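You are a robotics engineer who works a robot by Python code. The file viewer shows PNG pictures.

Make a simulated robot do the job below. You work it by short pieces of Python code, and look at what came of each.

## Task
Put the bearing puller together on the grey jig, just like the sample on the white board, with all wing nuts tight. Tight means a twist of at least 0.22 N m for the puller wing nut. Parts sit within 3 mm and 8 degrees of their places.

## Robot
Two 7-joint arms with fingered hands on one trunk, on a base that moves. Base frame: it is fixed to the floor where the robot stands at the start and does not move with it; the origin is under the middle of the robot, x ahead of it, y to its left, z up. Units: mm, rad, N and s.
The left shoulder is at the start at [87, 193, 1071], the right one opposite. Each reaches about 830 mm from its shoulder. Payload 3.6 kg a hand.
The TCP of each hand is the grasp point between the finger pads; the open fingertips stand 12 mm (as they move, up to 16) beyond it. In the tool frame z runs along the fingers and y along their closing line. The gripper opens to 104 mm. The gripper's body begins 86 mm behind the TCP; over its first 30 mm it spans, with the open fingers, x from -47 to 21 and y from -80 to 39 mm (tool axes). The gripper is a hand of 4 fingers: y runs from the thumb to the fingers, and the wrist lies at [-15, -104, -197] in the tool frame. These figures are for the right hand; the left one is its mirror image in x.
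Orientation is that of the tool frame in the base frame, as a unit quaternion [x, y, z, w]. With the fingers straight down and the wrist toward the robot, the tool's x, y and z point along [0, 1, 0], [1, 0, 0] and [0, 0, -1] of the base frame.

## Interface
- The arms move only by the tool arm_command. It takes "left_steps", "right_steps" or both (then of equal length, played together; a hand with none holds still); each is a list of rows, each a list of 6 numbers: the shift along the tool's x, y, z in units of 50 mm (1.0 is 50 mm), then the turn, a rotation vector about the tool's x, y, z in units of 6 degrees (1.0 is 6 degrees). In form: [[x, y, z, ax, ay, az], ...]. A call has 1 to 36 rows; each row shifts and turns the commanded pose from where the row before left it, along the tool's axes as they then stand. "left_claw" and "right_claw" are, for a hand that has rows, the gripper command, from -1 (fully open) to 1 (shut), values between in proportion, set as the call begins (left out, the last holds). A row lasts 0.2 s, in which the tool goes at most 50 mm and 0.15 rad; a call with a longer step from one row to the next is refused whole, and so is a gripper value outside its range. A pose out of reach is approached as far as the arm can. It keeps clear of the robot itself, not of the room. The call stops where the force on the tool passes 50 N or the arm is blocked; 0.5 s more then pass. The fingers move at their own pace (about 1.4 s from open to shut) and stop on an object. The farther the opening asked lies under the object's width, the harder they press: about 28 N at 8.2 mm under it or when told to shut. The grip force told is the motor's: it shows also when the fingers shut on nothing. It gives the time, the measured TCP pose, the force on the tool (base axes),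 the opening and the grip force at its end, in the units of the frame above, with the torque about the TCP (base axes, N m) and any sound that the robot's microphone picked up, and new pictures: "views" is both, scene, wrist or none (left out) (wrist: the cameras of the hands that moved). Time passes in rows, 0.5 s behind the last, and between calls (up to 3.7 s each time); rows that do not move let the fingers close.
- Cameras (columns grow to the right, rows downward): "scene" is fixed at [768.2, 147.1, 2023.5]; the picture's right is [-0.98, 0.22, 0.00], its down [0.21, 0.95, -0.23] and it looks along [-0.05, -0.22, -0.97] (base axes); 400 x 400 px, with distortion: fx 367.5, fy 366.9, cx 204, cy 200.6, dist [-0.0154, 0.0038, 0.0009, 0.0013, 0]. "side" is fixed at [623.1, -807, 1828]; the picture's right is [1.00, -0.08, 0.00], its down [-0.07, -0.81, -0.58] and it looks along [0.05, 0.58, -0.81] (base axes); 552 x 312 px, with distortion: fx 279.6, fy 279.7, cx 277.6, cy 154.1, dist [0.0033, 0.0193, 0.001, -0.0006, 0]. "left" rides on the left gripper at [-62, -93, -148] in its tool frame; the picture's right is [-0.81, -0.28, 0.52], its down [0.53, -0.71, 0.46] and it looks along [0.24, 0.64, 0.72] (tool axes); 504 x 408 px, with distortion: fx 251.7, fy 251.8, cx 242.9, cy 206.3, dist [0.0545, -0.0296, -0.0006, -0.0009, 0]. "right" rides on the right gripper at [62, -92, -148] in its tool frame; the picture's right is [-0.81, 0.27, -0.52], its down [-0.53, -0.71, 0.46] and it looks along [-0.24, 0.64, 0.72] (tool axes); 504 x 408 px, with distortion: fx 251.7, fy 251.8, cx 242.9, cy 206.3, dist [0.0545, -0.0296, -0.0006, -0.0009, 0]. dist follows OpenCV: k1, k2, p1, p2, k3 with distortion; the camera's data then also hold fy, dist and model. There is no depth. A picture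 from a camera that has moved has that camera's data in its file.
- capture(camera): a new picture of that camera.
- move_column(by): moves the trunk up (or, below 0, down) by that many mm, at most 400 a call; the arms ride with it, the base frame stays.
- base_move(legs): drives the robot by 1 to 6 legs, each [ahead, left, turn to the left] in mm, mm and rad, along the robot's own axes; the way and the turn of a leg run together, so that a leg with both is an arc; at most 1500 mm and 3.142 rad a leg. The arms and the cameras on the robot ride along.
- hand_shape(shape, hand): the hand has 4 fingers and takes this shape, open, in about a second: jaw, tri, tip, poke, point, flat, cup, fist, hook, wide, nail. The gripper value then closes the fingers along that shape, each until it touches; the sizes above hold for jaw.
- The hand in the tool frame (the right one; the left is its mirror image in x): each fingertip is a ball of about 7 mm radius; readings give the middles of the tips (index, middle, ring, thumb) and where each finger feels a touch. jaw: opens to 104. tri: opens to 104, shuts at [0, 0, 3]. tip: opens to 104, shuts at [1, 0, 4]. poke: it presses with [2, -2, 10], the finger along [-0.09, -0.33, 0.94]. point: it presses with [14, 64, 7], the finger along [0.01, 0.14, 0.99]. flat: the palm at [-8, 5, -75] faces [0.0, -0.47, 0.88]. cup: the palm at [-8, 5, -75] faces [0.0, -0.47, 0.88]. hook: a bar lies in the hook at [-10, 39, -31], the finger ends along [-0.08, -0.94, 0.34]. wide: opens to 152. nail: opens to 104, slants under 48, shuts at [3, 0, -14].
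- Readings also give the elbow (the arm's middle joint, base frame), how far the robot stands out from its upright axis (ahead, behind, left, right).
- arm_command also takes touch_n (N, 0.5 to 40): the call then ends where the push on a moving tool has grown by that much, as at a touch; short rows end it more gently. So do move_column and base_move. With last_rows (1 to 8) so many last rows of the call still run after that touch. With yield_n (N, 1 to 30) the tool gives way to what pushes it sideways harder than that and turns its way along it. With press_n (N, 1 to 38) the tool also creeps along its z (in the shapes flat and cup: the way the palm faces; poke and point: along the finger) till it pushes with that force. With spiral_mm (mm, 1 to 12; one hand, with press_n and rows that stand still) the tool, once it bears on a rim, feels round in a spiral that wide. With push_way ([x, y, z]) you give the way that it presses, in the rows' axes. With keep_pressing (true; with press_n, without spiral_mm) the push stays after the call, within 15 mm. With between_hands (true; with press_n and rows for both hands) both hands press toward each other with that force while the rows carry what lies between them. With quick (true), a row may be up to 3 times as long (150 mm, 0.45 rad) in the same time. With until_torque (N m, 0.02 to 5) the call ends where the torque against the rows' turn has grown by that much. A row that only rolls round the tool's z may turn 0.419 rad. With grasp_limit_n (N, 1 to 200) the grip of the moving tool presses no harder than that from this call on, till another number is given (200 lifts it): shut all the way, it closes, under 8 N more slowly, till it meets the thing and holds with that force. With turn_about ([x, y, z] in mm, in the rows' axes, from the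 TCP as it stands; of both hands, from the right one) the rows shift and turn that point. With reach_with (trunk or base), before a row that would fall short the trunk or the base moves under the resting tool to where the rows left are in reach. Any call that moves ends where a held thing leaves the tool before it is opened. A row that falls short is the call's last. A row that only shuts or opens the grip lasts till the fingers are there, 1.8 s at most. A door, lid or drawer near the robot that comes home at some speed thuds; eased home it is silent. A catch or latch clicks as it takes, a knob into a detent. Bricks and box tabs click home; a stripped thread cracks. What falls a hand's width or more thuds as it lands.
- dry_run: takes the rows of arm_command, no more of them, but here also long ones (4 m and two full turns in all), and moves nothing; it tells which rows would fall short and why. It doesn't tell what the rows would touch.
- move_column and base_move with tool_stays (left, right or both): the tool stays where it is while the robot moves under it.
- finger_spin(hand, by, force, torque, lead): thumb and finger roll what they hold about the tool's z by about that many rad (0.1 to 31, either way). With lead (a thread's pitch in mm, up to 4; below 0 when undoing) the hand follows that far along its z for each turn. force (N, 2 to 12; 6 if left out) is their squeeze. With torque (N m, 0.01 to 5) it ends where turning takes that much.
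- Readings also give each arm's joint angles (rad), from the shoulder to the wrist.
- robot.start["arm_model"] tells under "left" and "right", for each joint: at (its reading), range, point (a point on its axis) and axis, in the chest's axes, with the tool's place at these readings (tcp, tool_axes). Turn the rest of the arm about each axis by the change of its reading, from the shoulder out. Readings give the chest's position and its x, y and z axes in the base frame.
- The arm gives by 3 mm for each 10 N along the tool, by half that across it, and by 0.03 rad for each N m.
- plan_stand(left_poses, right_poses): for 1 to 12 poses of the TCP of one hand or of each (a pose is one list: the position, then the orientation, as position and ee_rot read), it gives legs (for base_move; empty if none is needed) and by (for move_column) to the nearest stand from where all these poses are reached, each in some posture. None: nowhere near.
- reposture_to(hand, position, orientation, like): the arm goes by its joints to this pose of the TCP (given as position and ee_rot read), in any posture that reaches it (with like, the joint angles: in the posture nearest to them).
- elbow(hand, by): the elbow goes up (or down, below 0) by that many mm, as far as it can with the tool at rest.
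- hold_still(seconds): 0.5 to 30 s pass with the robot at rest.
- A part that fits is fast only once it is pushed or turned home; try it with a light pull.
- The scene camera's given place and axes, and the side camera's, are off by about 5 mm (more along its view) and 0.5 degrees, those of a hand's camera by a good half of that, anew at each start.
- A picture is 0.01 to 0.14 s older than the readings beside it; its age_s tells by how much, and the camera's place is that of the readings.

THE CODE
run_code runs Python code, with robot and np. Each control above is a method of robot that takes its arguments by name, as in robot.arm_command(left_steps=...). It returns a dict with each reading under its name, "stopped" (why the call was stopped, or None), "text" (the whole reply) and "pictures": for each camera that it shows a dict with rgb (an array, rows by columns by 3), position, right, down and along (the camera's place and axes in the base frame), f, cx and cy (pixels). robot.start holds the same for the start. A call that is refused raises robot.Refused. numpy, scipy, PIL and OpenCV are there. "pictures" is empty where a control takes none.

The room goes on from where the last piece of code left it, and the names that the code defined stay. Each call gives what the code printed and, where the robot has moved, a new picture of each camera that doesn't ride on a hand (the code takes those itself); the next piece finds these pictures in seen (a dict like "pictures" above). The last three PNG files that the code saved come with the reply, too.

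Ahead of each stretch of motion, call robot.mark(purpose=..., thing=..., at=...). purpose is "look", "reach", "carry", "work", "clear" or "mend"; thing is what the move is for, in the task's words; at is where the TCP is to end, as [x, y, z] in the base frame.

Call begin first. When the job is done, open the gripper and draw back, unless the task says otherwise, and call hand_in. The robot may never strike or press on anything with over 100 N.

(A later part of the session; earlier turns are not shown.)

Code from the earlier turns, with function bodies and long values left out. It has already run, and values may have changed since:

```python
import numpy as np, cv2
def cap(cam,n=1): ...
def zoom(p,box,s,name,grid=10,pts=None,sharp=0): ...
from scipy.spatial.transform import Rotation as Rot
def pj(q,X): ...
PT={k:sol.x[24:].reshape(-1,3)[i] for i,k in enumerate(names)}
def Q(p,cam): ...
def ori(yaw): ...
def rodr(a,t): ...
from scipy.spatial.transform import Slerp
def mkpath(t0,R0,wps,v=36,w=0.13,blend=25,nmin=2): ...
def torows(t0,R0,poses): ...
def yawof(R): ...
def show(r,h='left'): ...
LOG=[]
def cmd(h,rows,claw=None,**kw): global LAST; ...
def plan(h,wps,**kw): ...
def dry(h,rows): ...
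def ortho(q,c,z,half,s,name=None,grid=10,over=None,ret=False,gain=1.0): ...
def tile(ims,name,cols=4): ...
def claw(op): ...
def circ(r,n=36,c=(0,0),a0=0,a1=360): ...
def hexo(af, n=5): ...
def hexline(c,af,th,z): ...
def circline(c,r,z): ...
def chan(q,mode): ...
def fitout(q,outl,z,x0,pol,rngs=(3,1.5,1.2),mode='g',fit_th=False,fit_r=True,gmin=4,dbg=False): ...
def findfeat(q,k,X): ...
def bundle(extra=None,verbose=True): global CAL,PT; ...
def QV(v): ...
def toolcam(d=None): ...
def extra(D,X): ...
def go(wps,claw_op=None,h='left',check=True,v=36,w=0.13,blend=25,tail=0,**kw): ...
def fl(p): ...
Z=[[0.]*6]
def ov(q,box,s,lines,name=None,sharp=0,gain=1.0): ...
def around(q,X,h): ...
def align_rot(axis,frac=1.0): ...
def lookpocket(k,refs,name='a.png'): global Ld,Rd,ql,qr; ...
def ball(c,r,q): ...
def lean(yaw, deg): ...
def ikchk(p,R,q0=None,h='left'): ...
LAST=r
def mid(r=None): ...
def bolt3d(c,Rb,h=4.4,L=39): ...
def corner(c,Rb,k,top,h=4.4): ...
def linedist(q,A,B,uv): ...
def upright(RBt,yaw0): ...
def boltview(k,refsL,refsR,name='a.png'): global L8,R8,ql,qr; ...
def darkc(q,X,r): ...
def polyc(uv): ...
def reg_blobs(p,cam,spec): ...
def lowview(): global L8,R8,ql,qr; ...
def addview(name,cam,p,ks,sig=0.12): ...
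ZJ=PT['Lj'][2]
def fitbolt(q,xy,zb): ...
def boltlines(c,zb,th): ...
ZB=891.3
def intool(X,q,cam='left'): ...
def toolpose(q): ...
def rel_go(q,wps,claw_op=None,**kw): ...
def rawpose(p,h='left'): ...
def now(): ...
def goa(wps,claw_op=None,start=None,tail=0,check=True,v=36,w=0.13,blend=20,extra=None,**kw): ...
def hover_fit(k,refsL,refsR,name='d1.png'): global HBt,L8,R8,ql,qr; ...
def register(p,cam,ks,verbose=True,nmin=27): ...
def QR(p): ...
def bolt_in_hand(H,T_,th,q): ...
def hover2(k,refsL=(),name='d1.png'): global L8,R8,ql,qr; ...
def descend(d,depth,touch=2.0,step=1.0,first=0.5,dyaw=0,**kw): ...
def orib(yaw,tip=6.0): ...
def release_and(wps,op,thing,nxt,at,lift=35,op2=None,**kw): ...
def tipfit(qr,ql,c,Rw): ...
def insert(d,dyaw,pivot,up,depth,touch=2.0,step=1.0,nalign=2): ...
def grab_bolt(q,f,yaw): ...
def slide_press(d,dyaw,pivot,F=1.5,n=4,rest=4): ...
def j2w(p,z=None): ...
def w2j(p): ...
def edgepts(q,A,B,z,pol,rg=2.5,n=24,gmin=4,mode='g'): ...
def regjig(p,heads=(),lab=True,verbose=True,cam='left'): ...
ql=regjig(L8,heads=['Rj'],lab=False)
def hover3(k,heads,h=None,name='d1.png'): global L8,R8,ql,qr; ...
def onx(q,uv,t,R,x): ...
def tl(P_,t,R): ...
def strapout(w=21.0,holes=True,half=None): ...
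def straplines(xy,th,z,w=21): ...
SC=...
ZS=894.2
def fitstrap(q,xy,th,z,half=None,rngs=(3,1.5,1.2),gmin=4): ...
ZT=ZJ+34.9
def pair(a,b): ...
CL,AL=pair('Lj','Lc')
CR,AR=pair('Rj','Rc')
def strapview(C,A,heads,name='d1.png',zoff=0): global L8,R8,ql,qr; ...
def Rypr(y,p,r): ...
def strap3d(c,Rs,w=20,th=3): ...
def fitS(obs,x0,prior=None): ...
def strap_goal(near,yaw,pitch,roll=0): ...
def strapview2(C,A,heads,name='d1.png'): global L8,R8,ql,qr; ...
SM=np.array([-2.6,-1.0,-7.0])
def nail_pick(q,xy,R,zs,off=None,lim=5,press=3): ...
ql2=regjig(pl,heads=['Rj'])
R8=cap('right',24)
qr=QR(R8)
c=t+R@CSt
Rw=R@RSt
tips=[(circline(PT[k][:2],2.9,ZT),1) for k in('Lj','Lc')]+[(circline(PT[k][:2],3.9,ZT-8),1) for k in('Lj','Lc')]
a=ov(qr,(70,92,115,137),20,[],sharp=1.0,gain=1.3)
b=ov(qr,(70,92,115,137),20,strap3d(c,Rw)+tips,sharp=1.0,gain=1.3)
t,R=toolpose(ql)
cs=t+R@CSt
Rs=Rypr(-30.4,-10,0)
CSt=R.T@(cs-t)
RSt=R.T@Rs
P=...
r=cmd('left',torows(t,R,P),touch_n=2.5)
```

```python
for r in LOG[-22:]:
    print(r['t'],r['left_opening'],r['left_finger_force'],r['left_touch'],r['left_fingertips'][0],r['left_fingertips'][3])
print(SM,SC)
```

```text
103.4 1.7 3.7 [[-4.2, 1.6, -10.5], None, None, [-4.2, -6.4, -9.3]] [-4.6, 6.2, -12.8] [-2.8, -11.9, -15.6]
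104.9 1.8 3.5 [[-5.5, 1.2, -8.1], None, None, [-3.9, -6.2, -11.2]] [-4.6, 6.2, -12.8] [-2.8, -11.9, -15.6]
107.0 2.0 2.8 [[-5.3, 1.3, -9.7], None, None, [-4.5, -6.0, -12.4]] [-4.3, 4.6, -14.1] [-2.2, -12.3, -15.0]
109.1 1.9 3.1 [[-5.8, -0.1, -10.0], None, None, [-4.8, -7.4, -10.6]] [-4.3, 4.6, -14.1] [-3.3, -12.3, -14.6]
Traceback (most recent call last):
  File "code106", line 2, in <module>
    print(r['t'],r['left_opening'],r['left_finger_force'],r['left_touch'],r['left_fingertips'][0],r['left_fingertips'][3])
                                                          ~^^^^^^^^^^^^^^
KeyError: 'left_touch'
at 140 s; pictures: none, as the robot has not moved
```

```python
for r in LOG[-18:]:
    print(r['t'],r['left_opening'],r['left_finger_force'],r.get('left_touch'),r['left_fingertips'][0],r['left_fingertips'][3])
print(SM,SC)
```

```text
110.8 15.6 0.0 None [-2.9, 14.9, -14.5] [-3.1, -14.1, -15.6]
112.0 15.7 0.1 None [-2.9, 14.9, -14.5] [-2.4, -16.5, -15.5]
113.5 4.2 4.9 [[-3.8, 2.4, -14.4], None, None, [-6.3, -7.3, -10.0]] [-4.5, 6.8, -13.4] [-2.5, -12.3, -14.7]
115.2 3.4 2.8 [[-5.4, 2.9, -13.8], None, None, [-3.9, -5.6, -11.5]] [-3.6, 6.2, -12.6] [-1.6, -10.5, -15.1]
116.5 19.8 0.0 None [-2.2, 17.3, -12.9] [-1.8, -17.8, -15.3]
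119.7 31.0 0.0 None [-1.3, 23.0, -13.5] [-2.4, -24.2, -15.5]
122.0 31.0 0.0 [[-5.4, 19.2, -6.6], None, None, None] [-2.1, 22.9, -15.0] [-2.4, -24.2, -15.5]
123.9 14.5 7.9 [[-0.2, 9.2, -7.0], None, None, [-0.6, -11.2, -7.8]] [-2.9, 13.6, -12.7] [-2.5, -17.0, -15.3]
126.8 13.1 8.0 [[0.5, 7.3, -8.1], None, None, [0.8, -12.4, -6.7]] [-3.3, 13.9, -13.2] [-2.7, -17.2, -13.9]
128.9 0.3 8.3 None [-3.9, 4.1, -13.5] [-2.0, -7.8, -15.3]
130.9 27.1 0.0 None [-2.8, 21.0, -13.3] [-2.1, -21.9, -15.3]
131.7 27.1 0.0 None [-2.8, 21.0, -13.3] [-2.1, -21.9, -15.3]
133.6 27.5 0.1 [None, None, None, [1.1, -22.8, -6.4]] [-2.8, 21.0, -13.3] [-2.1, -21.9, -15.3]
135.3 15.2 4.7 [[-1.0, 8.8, -8.7], None, None, [-0.3, -10.8, -8.1]] [-2.6, 14.1, -13.1] [-2.6, -17.1, -14.7]
136.0 14.5 4.5 [[1.4, 9.5, -8.6], None, None, [1.4, -11.5, -7.3]] [-2.6, 14.1, -13.1] [-2.6, -17.1, -14.7]
137.9 14.1 5.1 [[1.4, 9.2, -7.5], None, None, [1.3, -10.6, -6.7]] [-2.6, 14.1, -13.1] [-2.6, -17.1, -14.7]
138.9 14.1 4.8 [[0.9, 9.1, -8.4], None, None, [1.4, -11.1, -7.4]] [-2.6, 14.1, -13.1] [-2.6, -17.1, -14.7]
140.0 13.7 4.9 [[1.9, 9.2, -6.4], None, None, [1.3, -11.2, -6.7]] [-2.6, 14.1, -13.1] [-2.6, -17.1, -14.7]
[-2.6 -1.  -7. ] {'S1': (array([768.99311644,  62.39478754]), np.float64(122.96176929138474)), 'S2': (array([1005.76876879,   86.47403248]), np.float64(18.42074593263017)), 'S3': (array([1047.37263211,  -13.33491794]), np.float64(55.561068303883076)), 'S4': (array([1040.10934938,  165.02134108]), np.float64(142.87511858484132))}
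at 140 s; pictures: none, as the robot has not moved
```

```python
t,R=toolpose(ql); piv=np.array([1.,-1,-7.5]); p0=t+R@piv
P=[]
R1=ori(-123)@rodr([0,1,0],-np.radians(6))@rodr([1,0,0],-np.radians(2.9))
sl=Slerp([0,1],Rot.from_matrix([R,R1]))
for s in (0.25,0.5,0.75,1.0):
    Ri=sl(s).as_matrix(); P.append((p0+[-0.8*s,0.3*s,-10*s]-Ri@piv,Ri))
print([ (p.round(1),np.degrees(r_[:2,2]).round(1)) for p,r_ in P])
r=cmd('left',torows(t,R,P),touch_n=2.0); print(r.get('left_touch'))
robot.mark(purpose='clear',thing='lower left strap',at=fl(P[-1][0]+[0,0,45]))
r=cmd('left',Z,claw=claw(27))
strapview2(np.array(CL[:2]),AL,['Rj'])
```

```text
[(array([ 720.8, -166. ,  911.8]), array([-12.4,   3.7])), (array([ 720.8, -166.1,  909.2]), array([-10.5,   2.7])), (array([ 720.9, -166.1,  906.6]), array([-8.6,  1.8])), (array([ 720.9, -166.2,  904. ]), array([-6.6,  0.8]))]
left t 141.2 [ 719.2 -166.9  904.4] yaw -122.9 tilt [-6.98  1.  ] F [-0.9, 0.1, -0.4] T [-0.01, -0.02, 0.01] open 13.7 grip 4.6 | left joints allow a turn about the tool's z of: [2.443, -3.316]
[[1.9, 9.2, -7.1], None, None, [1.4, -11.5, -7.5]]
left t 142.6 [ 719.1 -166.9  904.7] yaw -122.8 tilt [-7.09  1.02] F [0.7, -0.5, 0.1] T [-0.03, -0.01, -0.01] open 27.5 grip 0.1 | left joints allow a turn about the tool's z of: [2.443, -3.316]
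reg ['far18', 'left36', 'near40', 'right18', 'l140', 'l28', 'l340', 'l48'] [0.13 0.84 0.79] [-0.06  0.01  0.08] rms 0.36
model near [  0.3   0.8 -25.2] far [ -0.4   2.  -12.6]
at 143 s; pictures: scene, side, d1.png
```

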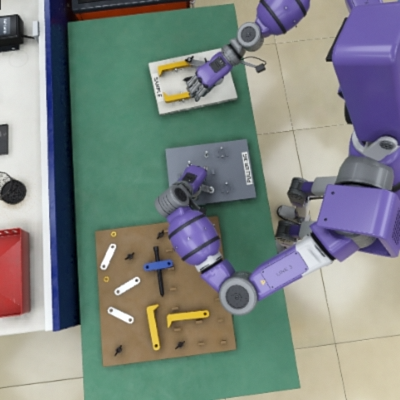

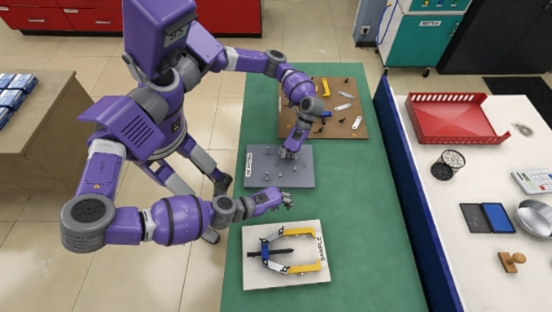

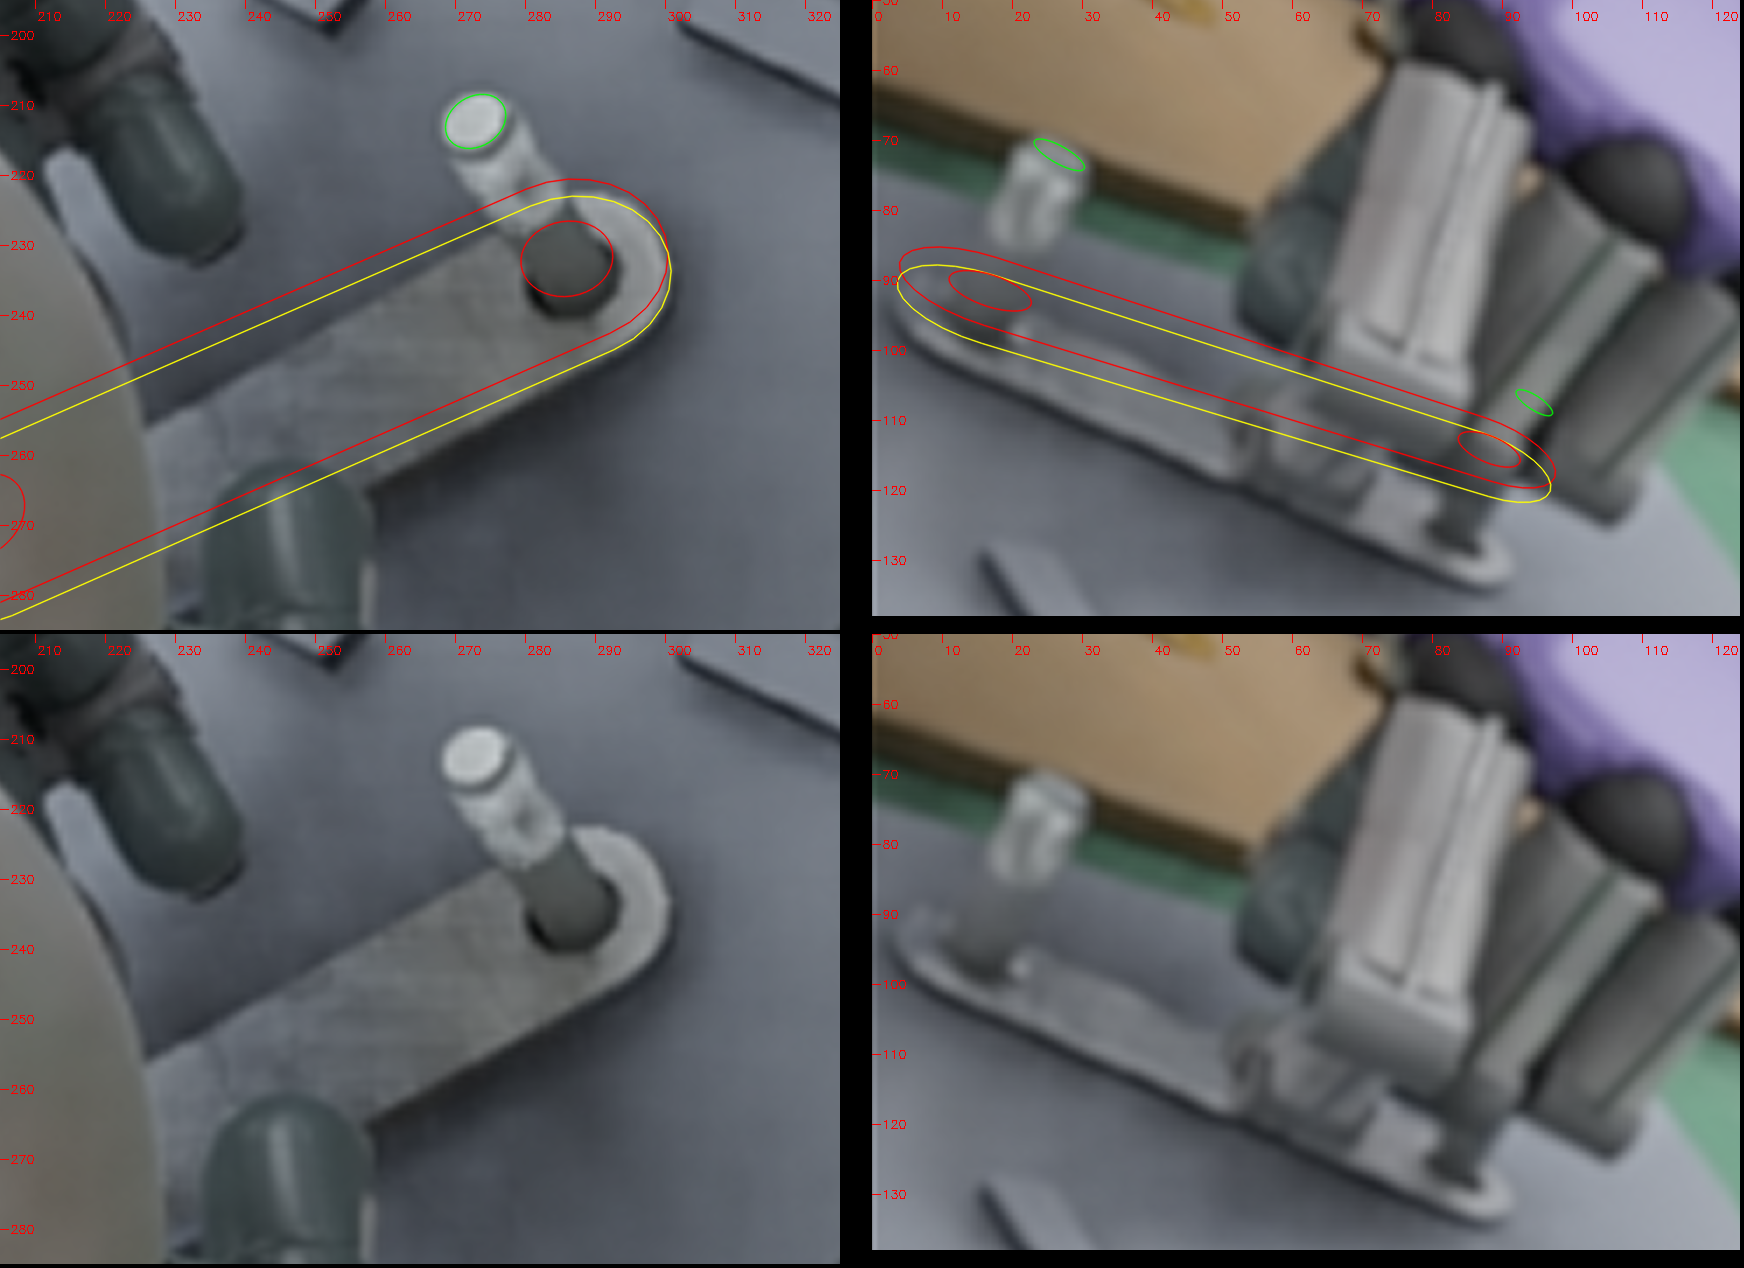

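```python
SM=np.array([0.3,-1,-7.])
t,R=now(); R2=ori(SC['S2'][1]-90); p2=np.r_[SC['S2'][0],ZB+14]-R2@SM
robot.mark(purpose='reach',thing='second lower strap',at=fl(p2-[0,0,14]))
r=goa([(t+[0,0,50],R),(np.r_[p2[:2],940],R2),(p2,R2)],v=42,blend=22)
L8=cap('left',8); ql=Q(L8,'left'); f=fitstrap(ql,SC['S2'][0],SC['S2'][1],ZS,half=-1); print(f)
ov(ql,(165,170,345,320),6,straplines(f['xy'],f['th'],ZS,20),'a.png',gain=1.1); print(toolpose(ql))
```

```text
left t 145.7 [1003.9   84.8  894.1] yaw -71.6 tilt [ 0.13 -0.09] F [0.2, -0.4, -0.3] T [-0.02, 0.0, 0.02] open 27.5 grip 0.0 | left joints allow a turn about the tool's z of: [0.0, -2.793]
{'xy': array([1005.69906449,   85.07292096]), 'th': np.float64(17.89833534502329), 'dr': np.float64(0.0), 'rms': 0.20784503450925101, 'n': 45}
(array([1005.22286638,   84.29913042,  895.20595311]), array([[ 0.94873738,  0.31605222,  0.0028944 ],
       [ 0.31605884, -0.94873701, -0.00221086],
       [ 0.00204728,  0.00301233, -0.99999337]]))
at 146 s; pictures: scene, side, a.png
```

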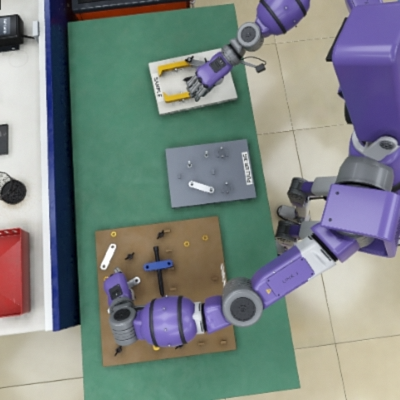

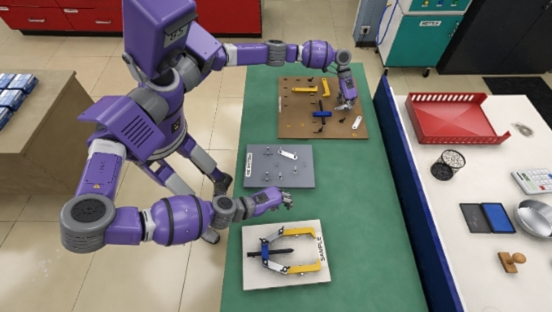

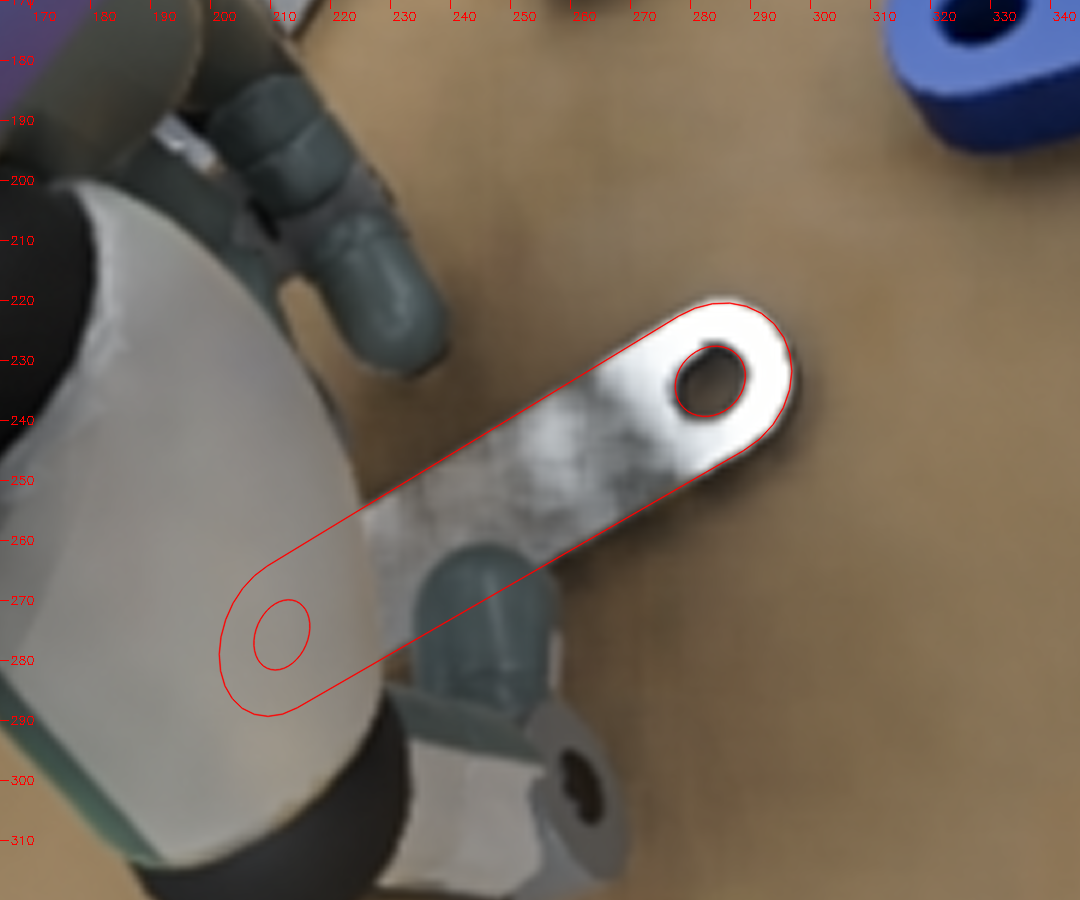

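```python
R2=ori(f['th']-90+0.3)
robot.mark(purpose='reach',thing='second lower strap',at=fl(np.r_[f['xy'],ZB]-R2@SM))
r=nail_pick(ql,f['xy'],R2,ZB); print(r.get('left_touch'))
L8=cap('left',6); ql=Q(L8,'left'); f2=fitstrap(ql,f['xy'],f['th'],ZS,half=-1); print(f2)
t,R=toolpose(ql); print('centre in tool',(R.T@(np.r_[f2['xy'],ZS]-t)).round(1),t)
ov(ql,(165,170,345,320),6,straplines(f2['xy'],f2['th'],ZS,20),'a.png',gain=1.1)
```

```text
left t 146.5 [1005.7   83.7  886.2] yaw -71.6 tilt [0.11 0.02] F [-0.3, -0.1, -0.3] T [0.04, 0.04, -0.01] open 27.5 grip 0.0 | left joints allow a turn about the tool's z of: [0.0, -2.793]
left t 148.4 [1004.7   83.3  883.4] yaw -71.6 tilt [ 0.15 -0.21] F [1.2, -0.1, 2.7] T [-0.03, 0.01, 0.03] open 27.5 grip 0.0 | left joints allow a turn about the tool's z of: [0.0, -2.793]
[0.46, -0.03, 1.85] [[-1.6, 20.4, -13.6], [9.2, -4.1, -47.5], [25.5, -6.8, -56.5], [-2.3, -21.4, -14.6]] tips over surface [7.  7.9]
left t 149.9 [1004.4   84.2  882.8] yaw -71.6 tilt [ 0.13 -0.09] F [0.5, 1.1, 4.4] T [0.0, -0.04, -0.02] open 15.8 grip 5.0 | left joints allow a turn about the tool's z of: [0.0, -2.793]
[-0.41, 0.24, 3.22] [[-2.8, 15.2, -14.0], [9.0, -3.8, -52.6], [25.2, -6.6, -60.6], [-1.5, -16.1, -15.4]]
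[[-1.0, 10.4, -9.5], None, None, [-0.3, -11.0, -9.0]]
{'xy': array([1005.40836009,   82.77570184]), 'th': np.float64(18.164650522127932), 'dr': np.float64(0.0), 'rms': 0.19000485775688628, 'n': 45}
centre in tool [-0.3  0.6 -9.5] [1005.51195209   83.4053672   884.70443048]
at 150 s; pictures: scene, side, a.png
```

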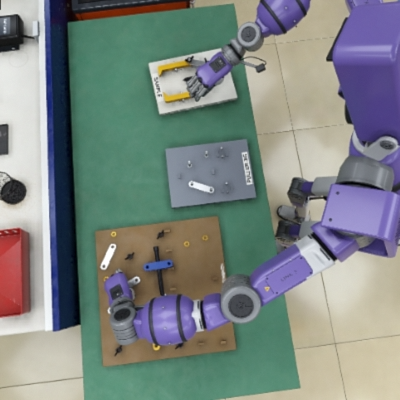

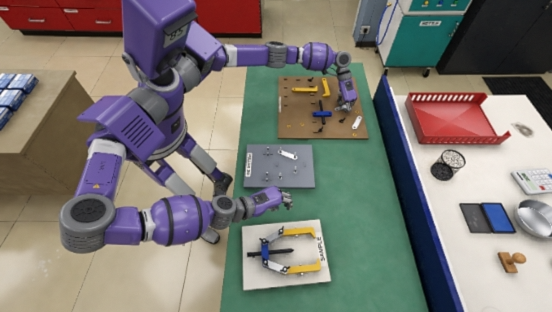

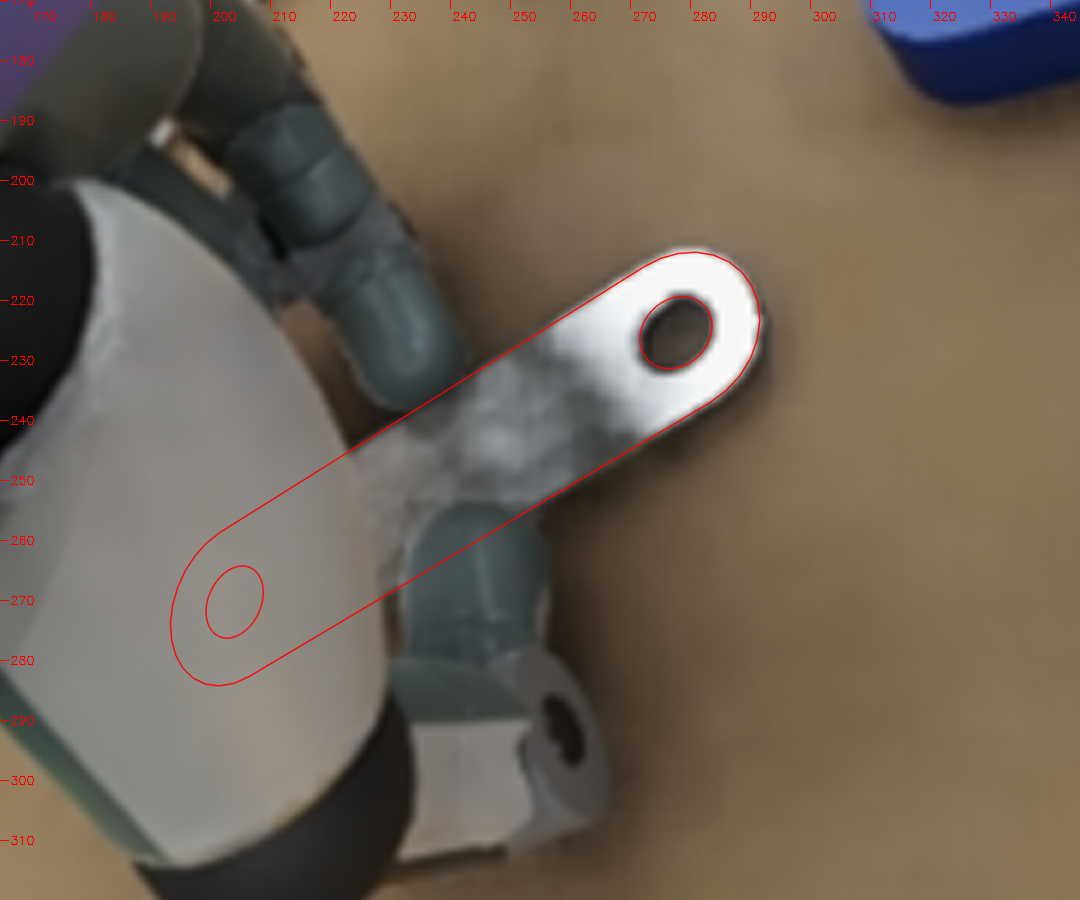

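```python
CSt=np.array([-0.5,0.0,-9.8]); RSt=R.T@Rypr(f2['th'],0,0)
nearR=np.array(CR[:2])-32*np.array([np.cos(np.radians(AR)),np.sin(np.radians(AR))])
pg,Rg=strap_goal((*nearR,ZT+13),AR,0); print(pg)
robot.mark(purpose='carry',thing='lower right strap',at=fl(pg-[0,0,35]))
t,R=now()
pre=[(t+[0,0,6],R),(t+[0,0,15],R)]
poses=pre+mkpath(pre[-1][0],R,[(t+[-15,-15,62],R),(pg+[0,0,14],Rg),(pg,Rg)],v=45,blend=22)
rows=torows(t,R,poses); print(len(rows),robot.dry_run(left_steps=rows)['text'][:200])
r=cmd('left',rows); print(r.get('left_touch'))
def sv(C,A,heads=(),name='d1.png',hb=62):
    global L8,R8,ql,qr
    L8=cap('left',8); R8=cap('right',12); ql=regjig(L8,heads); qr=QR(R8); t,R=toolpose(ql); c=t+R@CSt; Rw=R@RSt
    Rz=rodr([0,0,1],np.radians(A))[:2,:2]; C=np.array(C[:2])
    tips=[(circline(C+Rz@[s*32,0],2.9,ZT),1) for s in (-1,1)]; ls=strap3d(c,Rw)+tips
    u=pj(qr,np.r_[C,ZT-5])[0]; bx=(int(max(u[0]-hb,0)),int(u[1]-hb*.71),int(max(u[0]-hb,0))+2*hb,int(u[1]+hb*.71)); s=434/hb
    tile([ov(ql,(205,195,325,285),7,ls,gain=1.2,sharp=.3),ov(qr,bx,s,ls,sharp=.7,gain=1.3),ov(ql,(205,195,325,285),7,[],gain=1.2,sharp=.3),ov(qr,bx,s,[],sharp=.7,gain=1.3)],name,cols=2)
    print('model near',(c+Rw@[-32,0,0]-np.r_[C+Rz@[-32,0],ZT]).round(1),'far',(c+Rw@[32,0,0]-np.r_[C+Rz@[32,0],ZT]).round(1))
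sv(CR,AR,hb=80)
```

```text
[ 711.43495309 -256.22800975  935.54287139]
15 every row is in reach
left fingertips at the last pose, as now bent (base frame): [[712.0, -270.0, 946.0], [717.0, -248.0, 985.0], [731.0, -240.0, 993.0], [702.0, -240.0, 947.0]]
left t 153.4 [ 710.1 -257.2  930.5] yaw -70.4 tilt [ 0.25 -0.07] F [-0.7, 0.7, -0.8] T [0.0, 0.01, 0.02] open 14.3 grip 5.2 | left joints allow a turn about the tool's z of: [3.316, -2.443]
[[2.3, 9.2, -7.5], None, None, [2.4, -11.3, -7.3]]
reg ['far18', 'right32'] [-0.2   0.08 -0.04] [-0.02 -0.01 -0.03] rms 0.27
model near [-1.7 -0.7  9.1] far [-1.7 -0.9  9.1]
at 153 s; pictures: scene, side, d1.png
```

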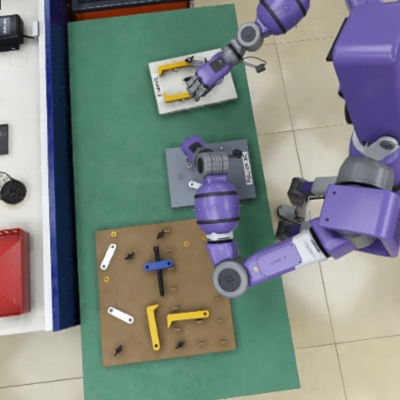

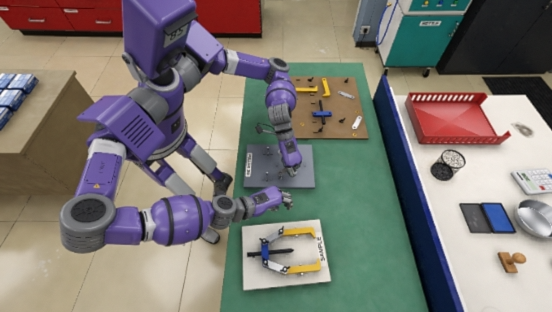

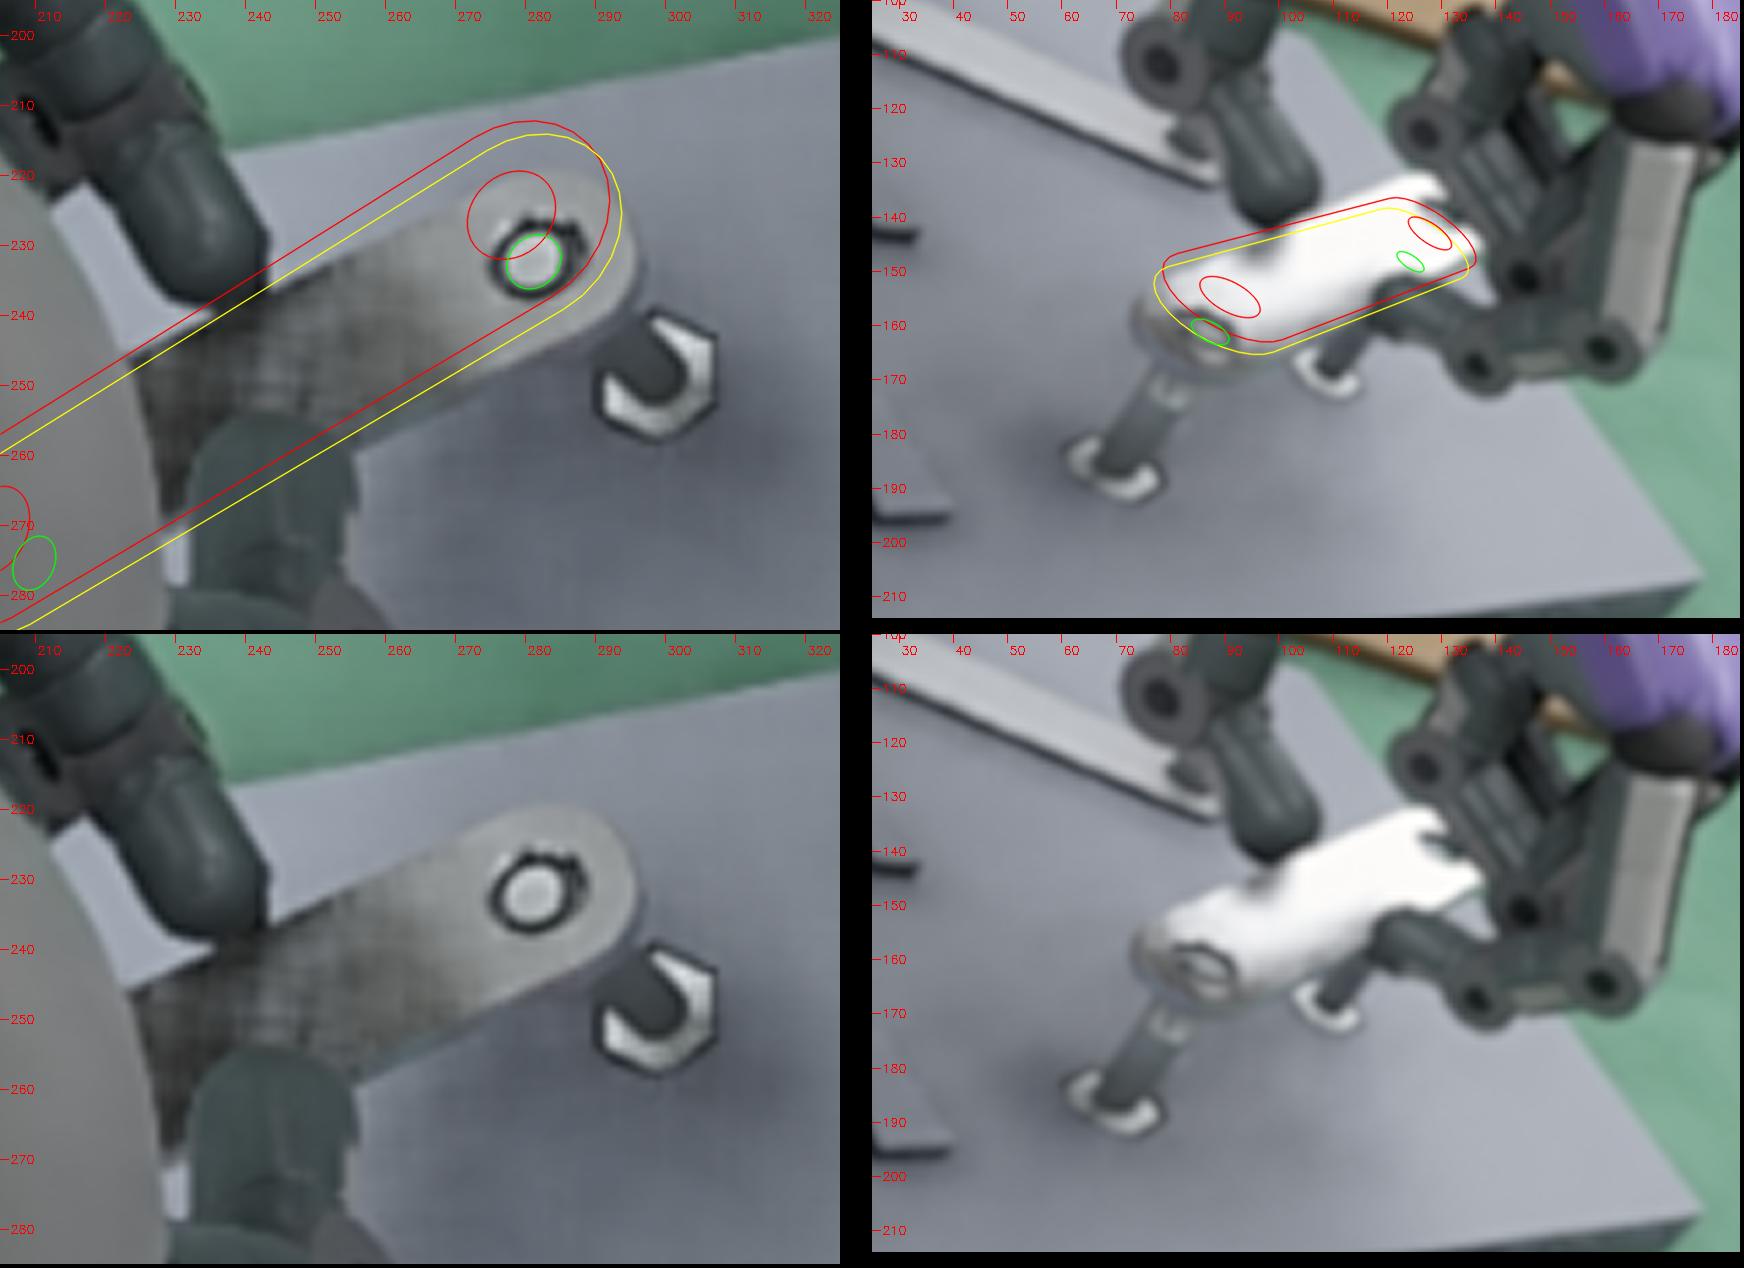

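```python
ql=regjig(L8,heads=['Rj'])
t,R=toolpose(ql)
obs=[('pt',ql,(-32,0,0),(281.7,231.6),0.4),('pt',qr,(-32,0,0),(86,160.6),0.5),('pt',qr,(32,0,0),(129.5,139.3),1.0),
('ln',ql,(-32,-10,0),(32,-10,0),(245,235.5),0.4),('ln',ql,(-32,-10,0),(32,-10,0),(270,223.3),0.4),('ln',ql,(-32,10,0),(32,10,0),(280,246.5),0.6),
('arc',ql,np.array([-32,0,0.]),10,(295.6,231),0.3),('arc',ql,np.array([-32,0,0.]),10,(283,219.3),0.3),
('ln',qr,(-32,10,0),(32,10,0),(105,140.2),0.6),('ln',qr,(-32,10,0),(32,10,0),(120,133.5),0.6),('ln',qr,(-32,10,0),(32,10,0),(83,149.5),0.6),
('ln',qr,(-32,-10,0),(32,-10,0),(105,161.3),0.8),('ln',qr,(-32,-10,0),(32,-10,0),(130,148.8),0.6)]
pri=lambda c,Rs:list((R.T@(c-t)-[-0.7,-1.0,-9.0])/[1.5,0.7,1.0])
cs,Rs=fitS(obs,np.r_[t+R@CSt,AR,-10,0],pri)
def rep(C,A):
    Rz=rodr([0,0,1],np.radians(A))[:2,:2]; C=np.array(C[:2]); print('near',(cs+Rs@[-32,0,0]-np.r_[C+Rz@[-32,0],ZT]).round(1),'far',(cs+Rs@[32,0,0]-np.r_[C+Rz@[32,0],ZT]).round(1),'in tool',(R.T@(cs-t)).round(1))
rep(CR,AR)
ls=strap3d(cs,Rs)+[(circline(PT[k][:2],2.9,ZT),1) for k in('Rj','Rc')]
tile([ov(ql,(215,205,315,275),9,ls,gain=1.2,sharp=.3),ov(qr,(55,120,145,195),10,ls,sharp=.7,gain=1.0)],'a.png',2)
```

```text
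reg ['far18', 'right32', 'Rj'] [-0.12  0.09 -0.57] [-0.02 -0.01 -0.04] rms 0.3
cost 4.2 x [ 709.2 -256.2  940.1   19.7  -11.9   -1.7] sd [0.2 0.3 0.4 0.6 0.9 2.3]
near [-1.   0.3  1.1] far [-2.4  0.  14.3] in tool [ 0.  -0.5 -8.1]
at 153 s; pictures: a.png
```

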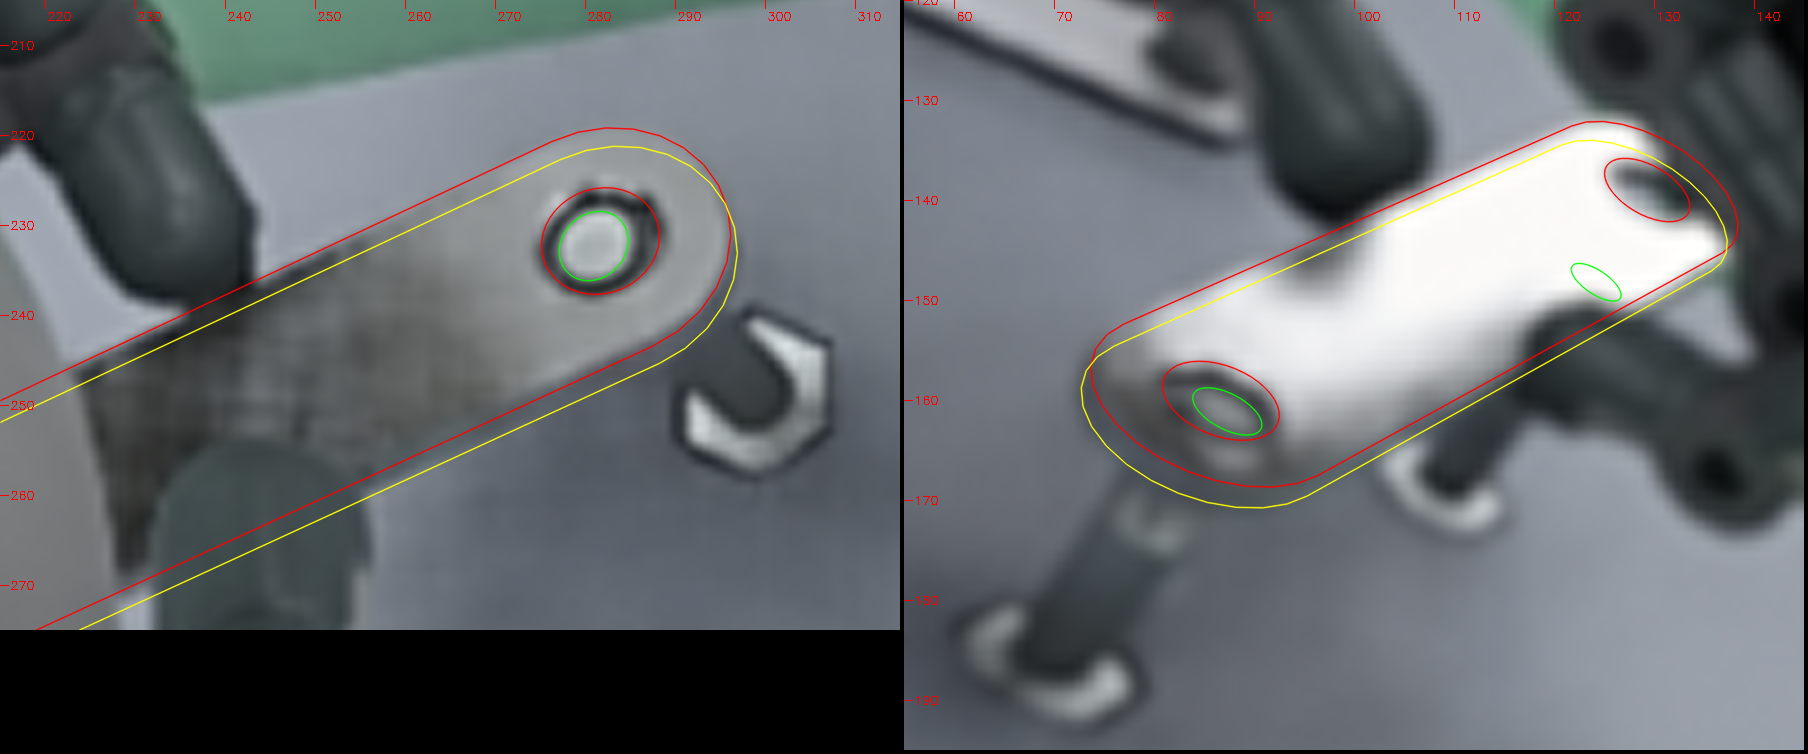

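```python
CSt=R.T@(cs-t); RSt=R.T@Rs
n0=nearR+[0.3,0.1]
P=[strap_goal((*n0,z),AR,p,-1) for z,p in((932,-10.5),(930.8,-8),(930,-5.5),(929,-3.5),(927,-2.5),(924,-2),(921,-2))]
for p,Rr in P: print(p.round(1),np.degrees(Rr[:2,2]).round(1))
r=cmd('left',torows(t,R,P),touch_n=2.5); print(r.get('left_touch'))
sv(CR,AR,hb=70)
```

```text
[ 710.7 -257.   929.7] [-1.3 -0. ]
[ 710.6 -257.   927.2] [-3.7 -0.9]
[ 710.4 -257.1  925. ] [-6.  -1.7]
[ 710.2 -257.2  922.9] [-7.9 -2.4]
[ 710.1 -257.2  920.4] [-8.8 -2.7]
[ 710.1 -257.2  917.1] [-9.3 -2.9]
[ 710.1 -257.2  914.1] [-9.3 -2.9]
left t 155.2 [ 710.5 -254.6  914.6] yaw -70.5 tilt [-9.37 -2.77] F [-0.4, -0.6, -1.1] T [0.0, -0.02, 0.02] open 14.2 grip 4.7 | left joints allow a turn about the tool's z of: [3.142, -2.618]
[[1.8, 9.5, -8.3], None, None, [2.4, -10.8, -6.9]]
reg ['far18', 'right30'] [ 0.02  2.01 -0.01] [-0.07 -0.   -0.04] rms 0.4
model near [  0.8   2.8 -10.8] far [ 0.7  2.8 -8.5]
at 155 s; pictures: scene, side, d1.png
```

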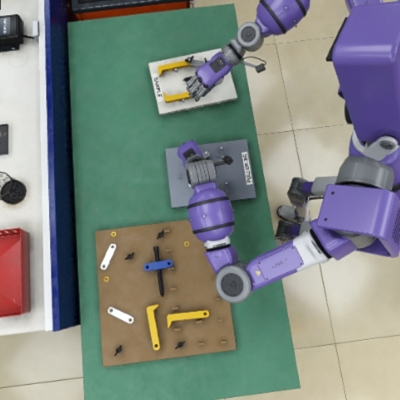

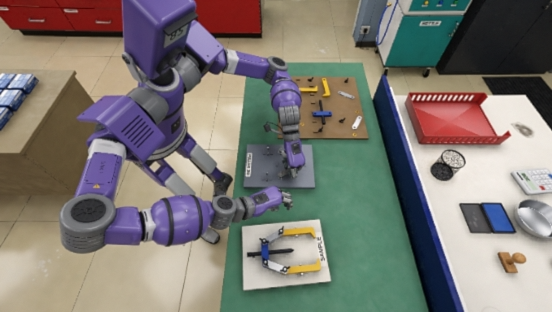

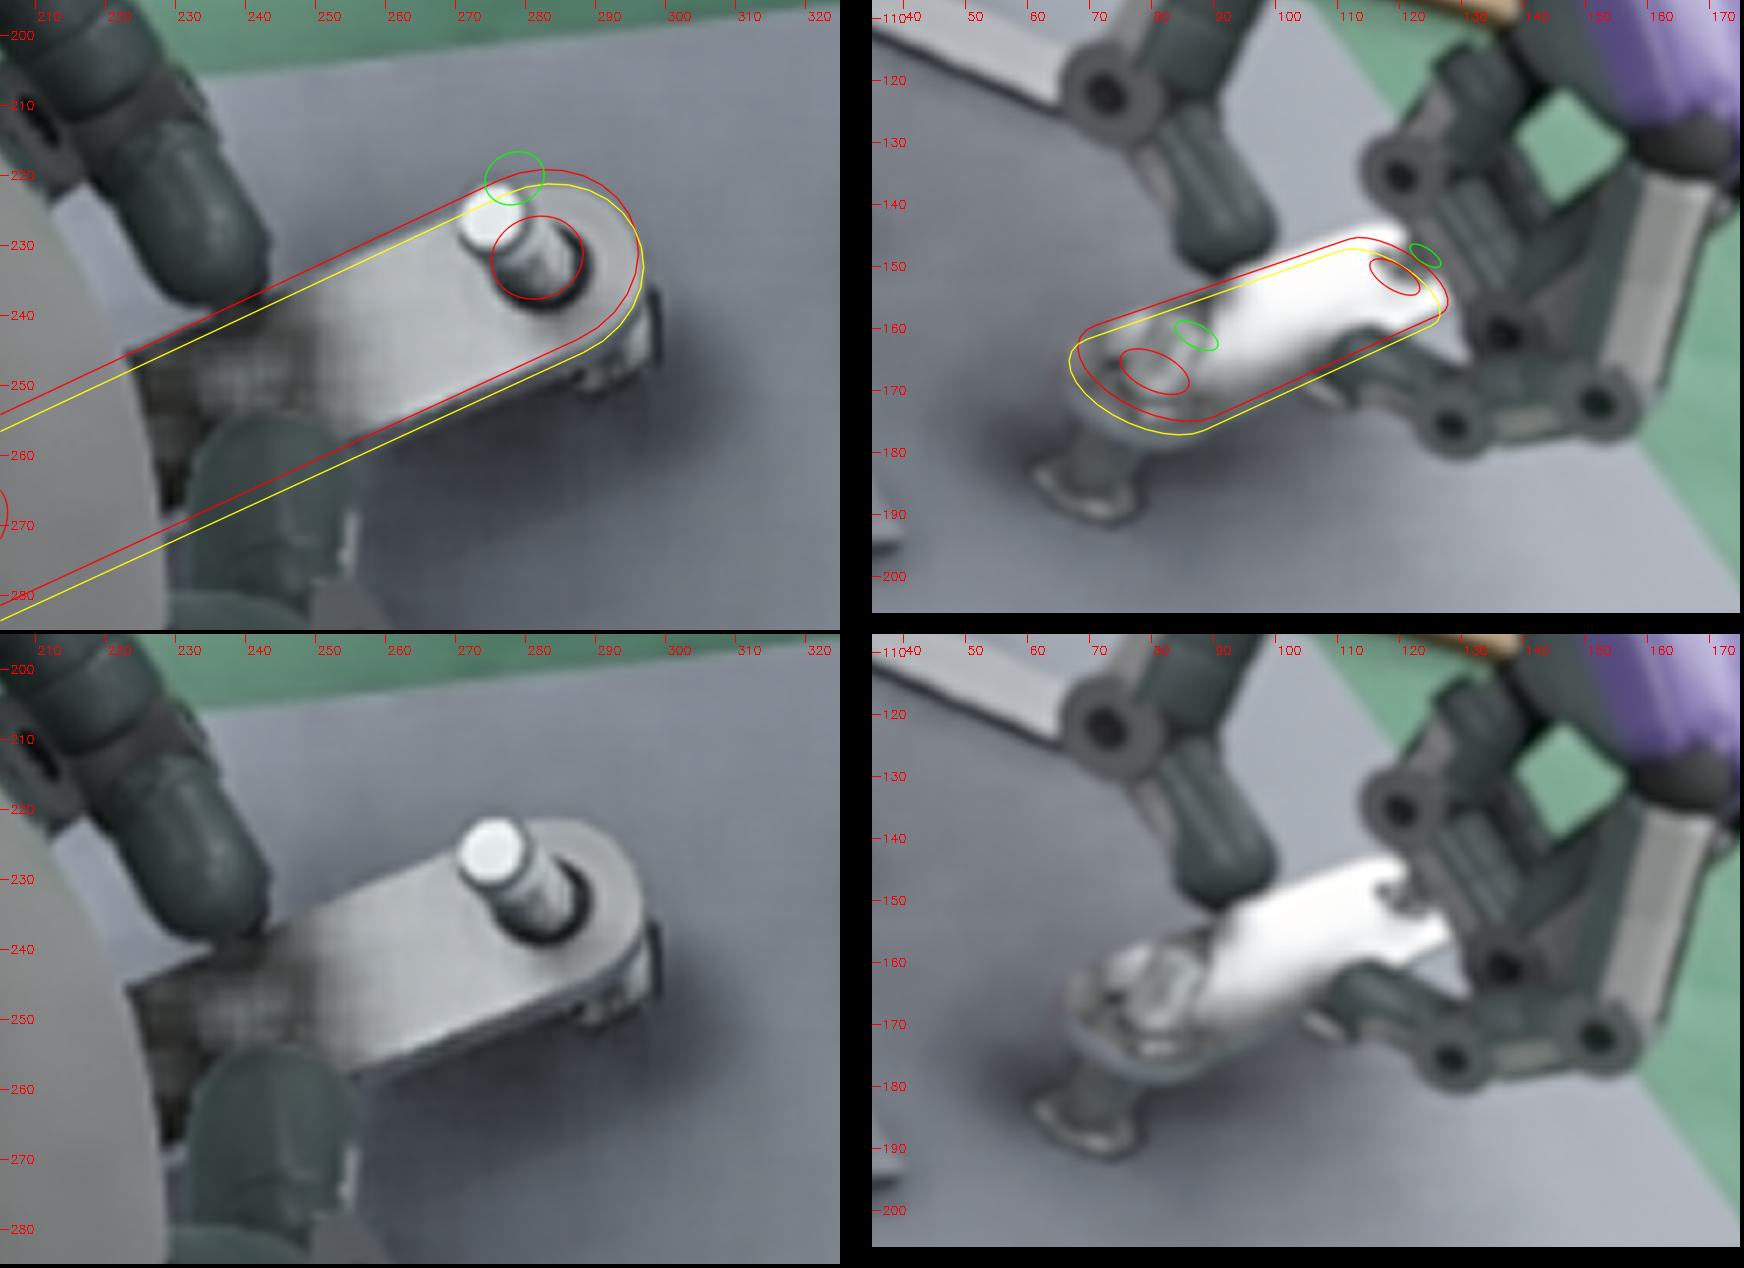

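```python
R8=cap('right',24); qr=QR(R8)
tips=[(circline(PT[k][:2],2.9,ZT),1) for k in('Rj','Rc')]+[(circline(PT[k][:2],3.9,ZJ+3),3) for k in('Rj','Rc')]
a=ov(qr,(95,132,140,182),18,[],sharp=1.0,gain=.8); b=ov(qr,(95,132,140,182),18,tips,sharp=1.0,gain=1.3)
tile([a,b],'a.png',2)
S=cap('side',12); zoom(S,(265,150,315,190),22,'b.png',sharp=.7)
```

```text
at 155 s; pictures: a.png, b.png
```

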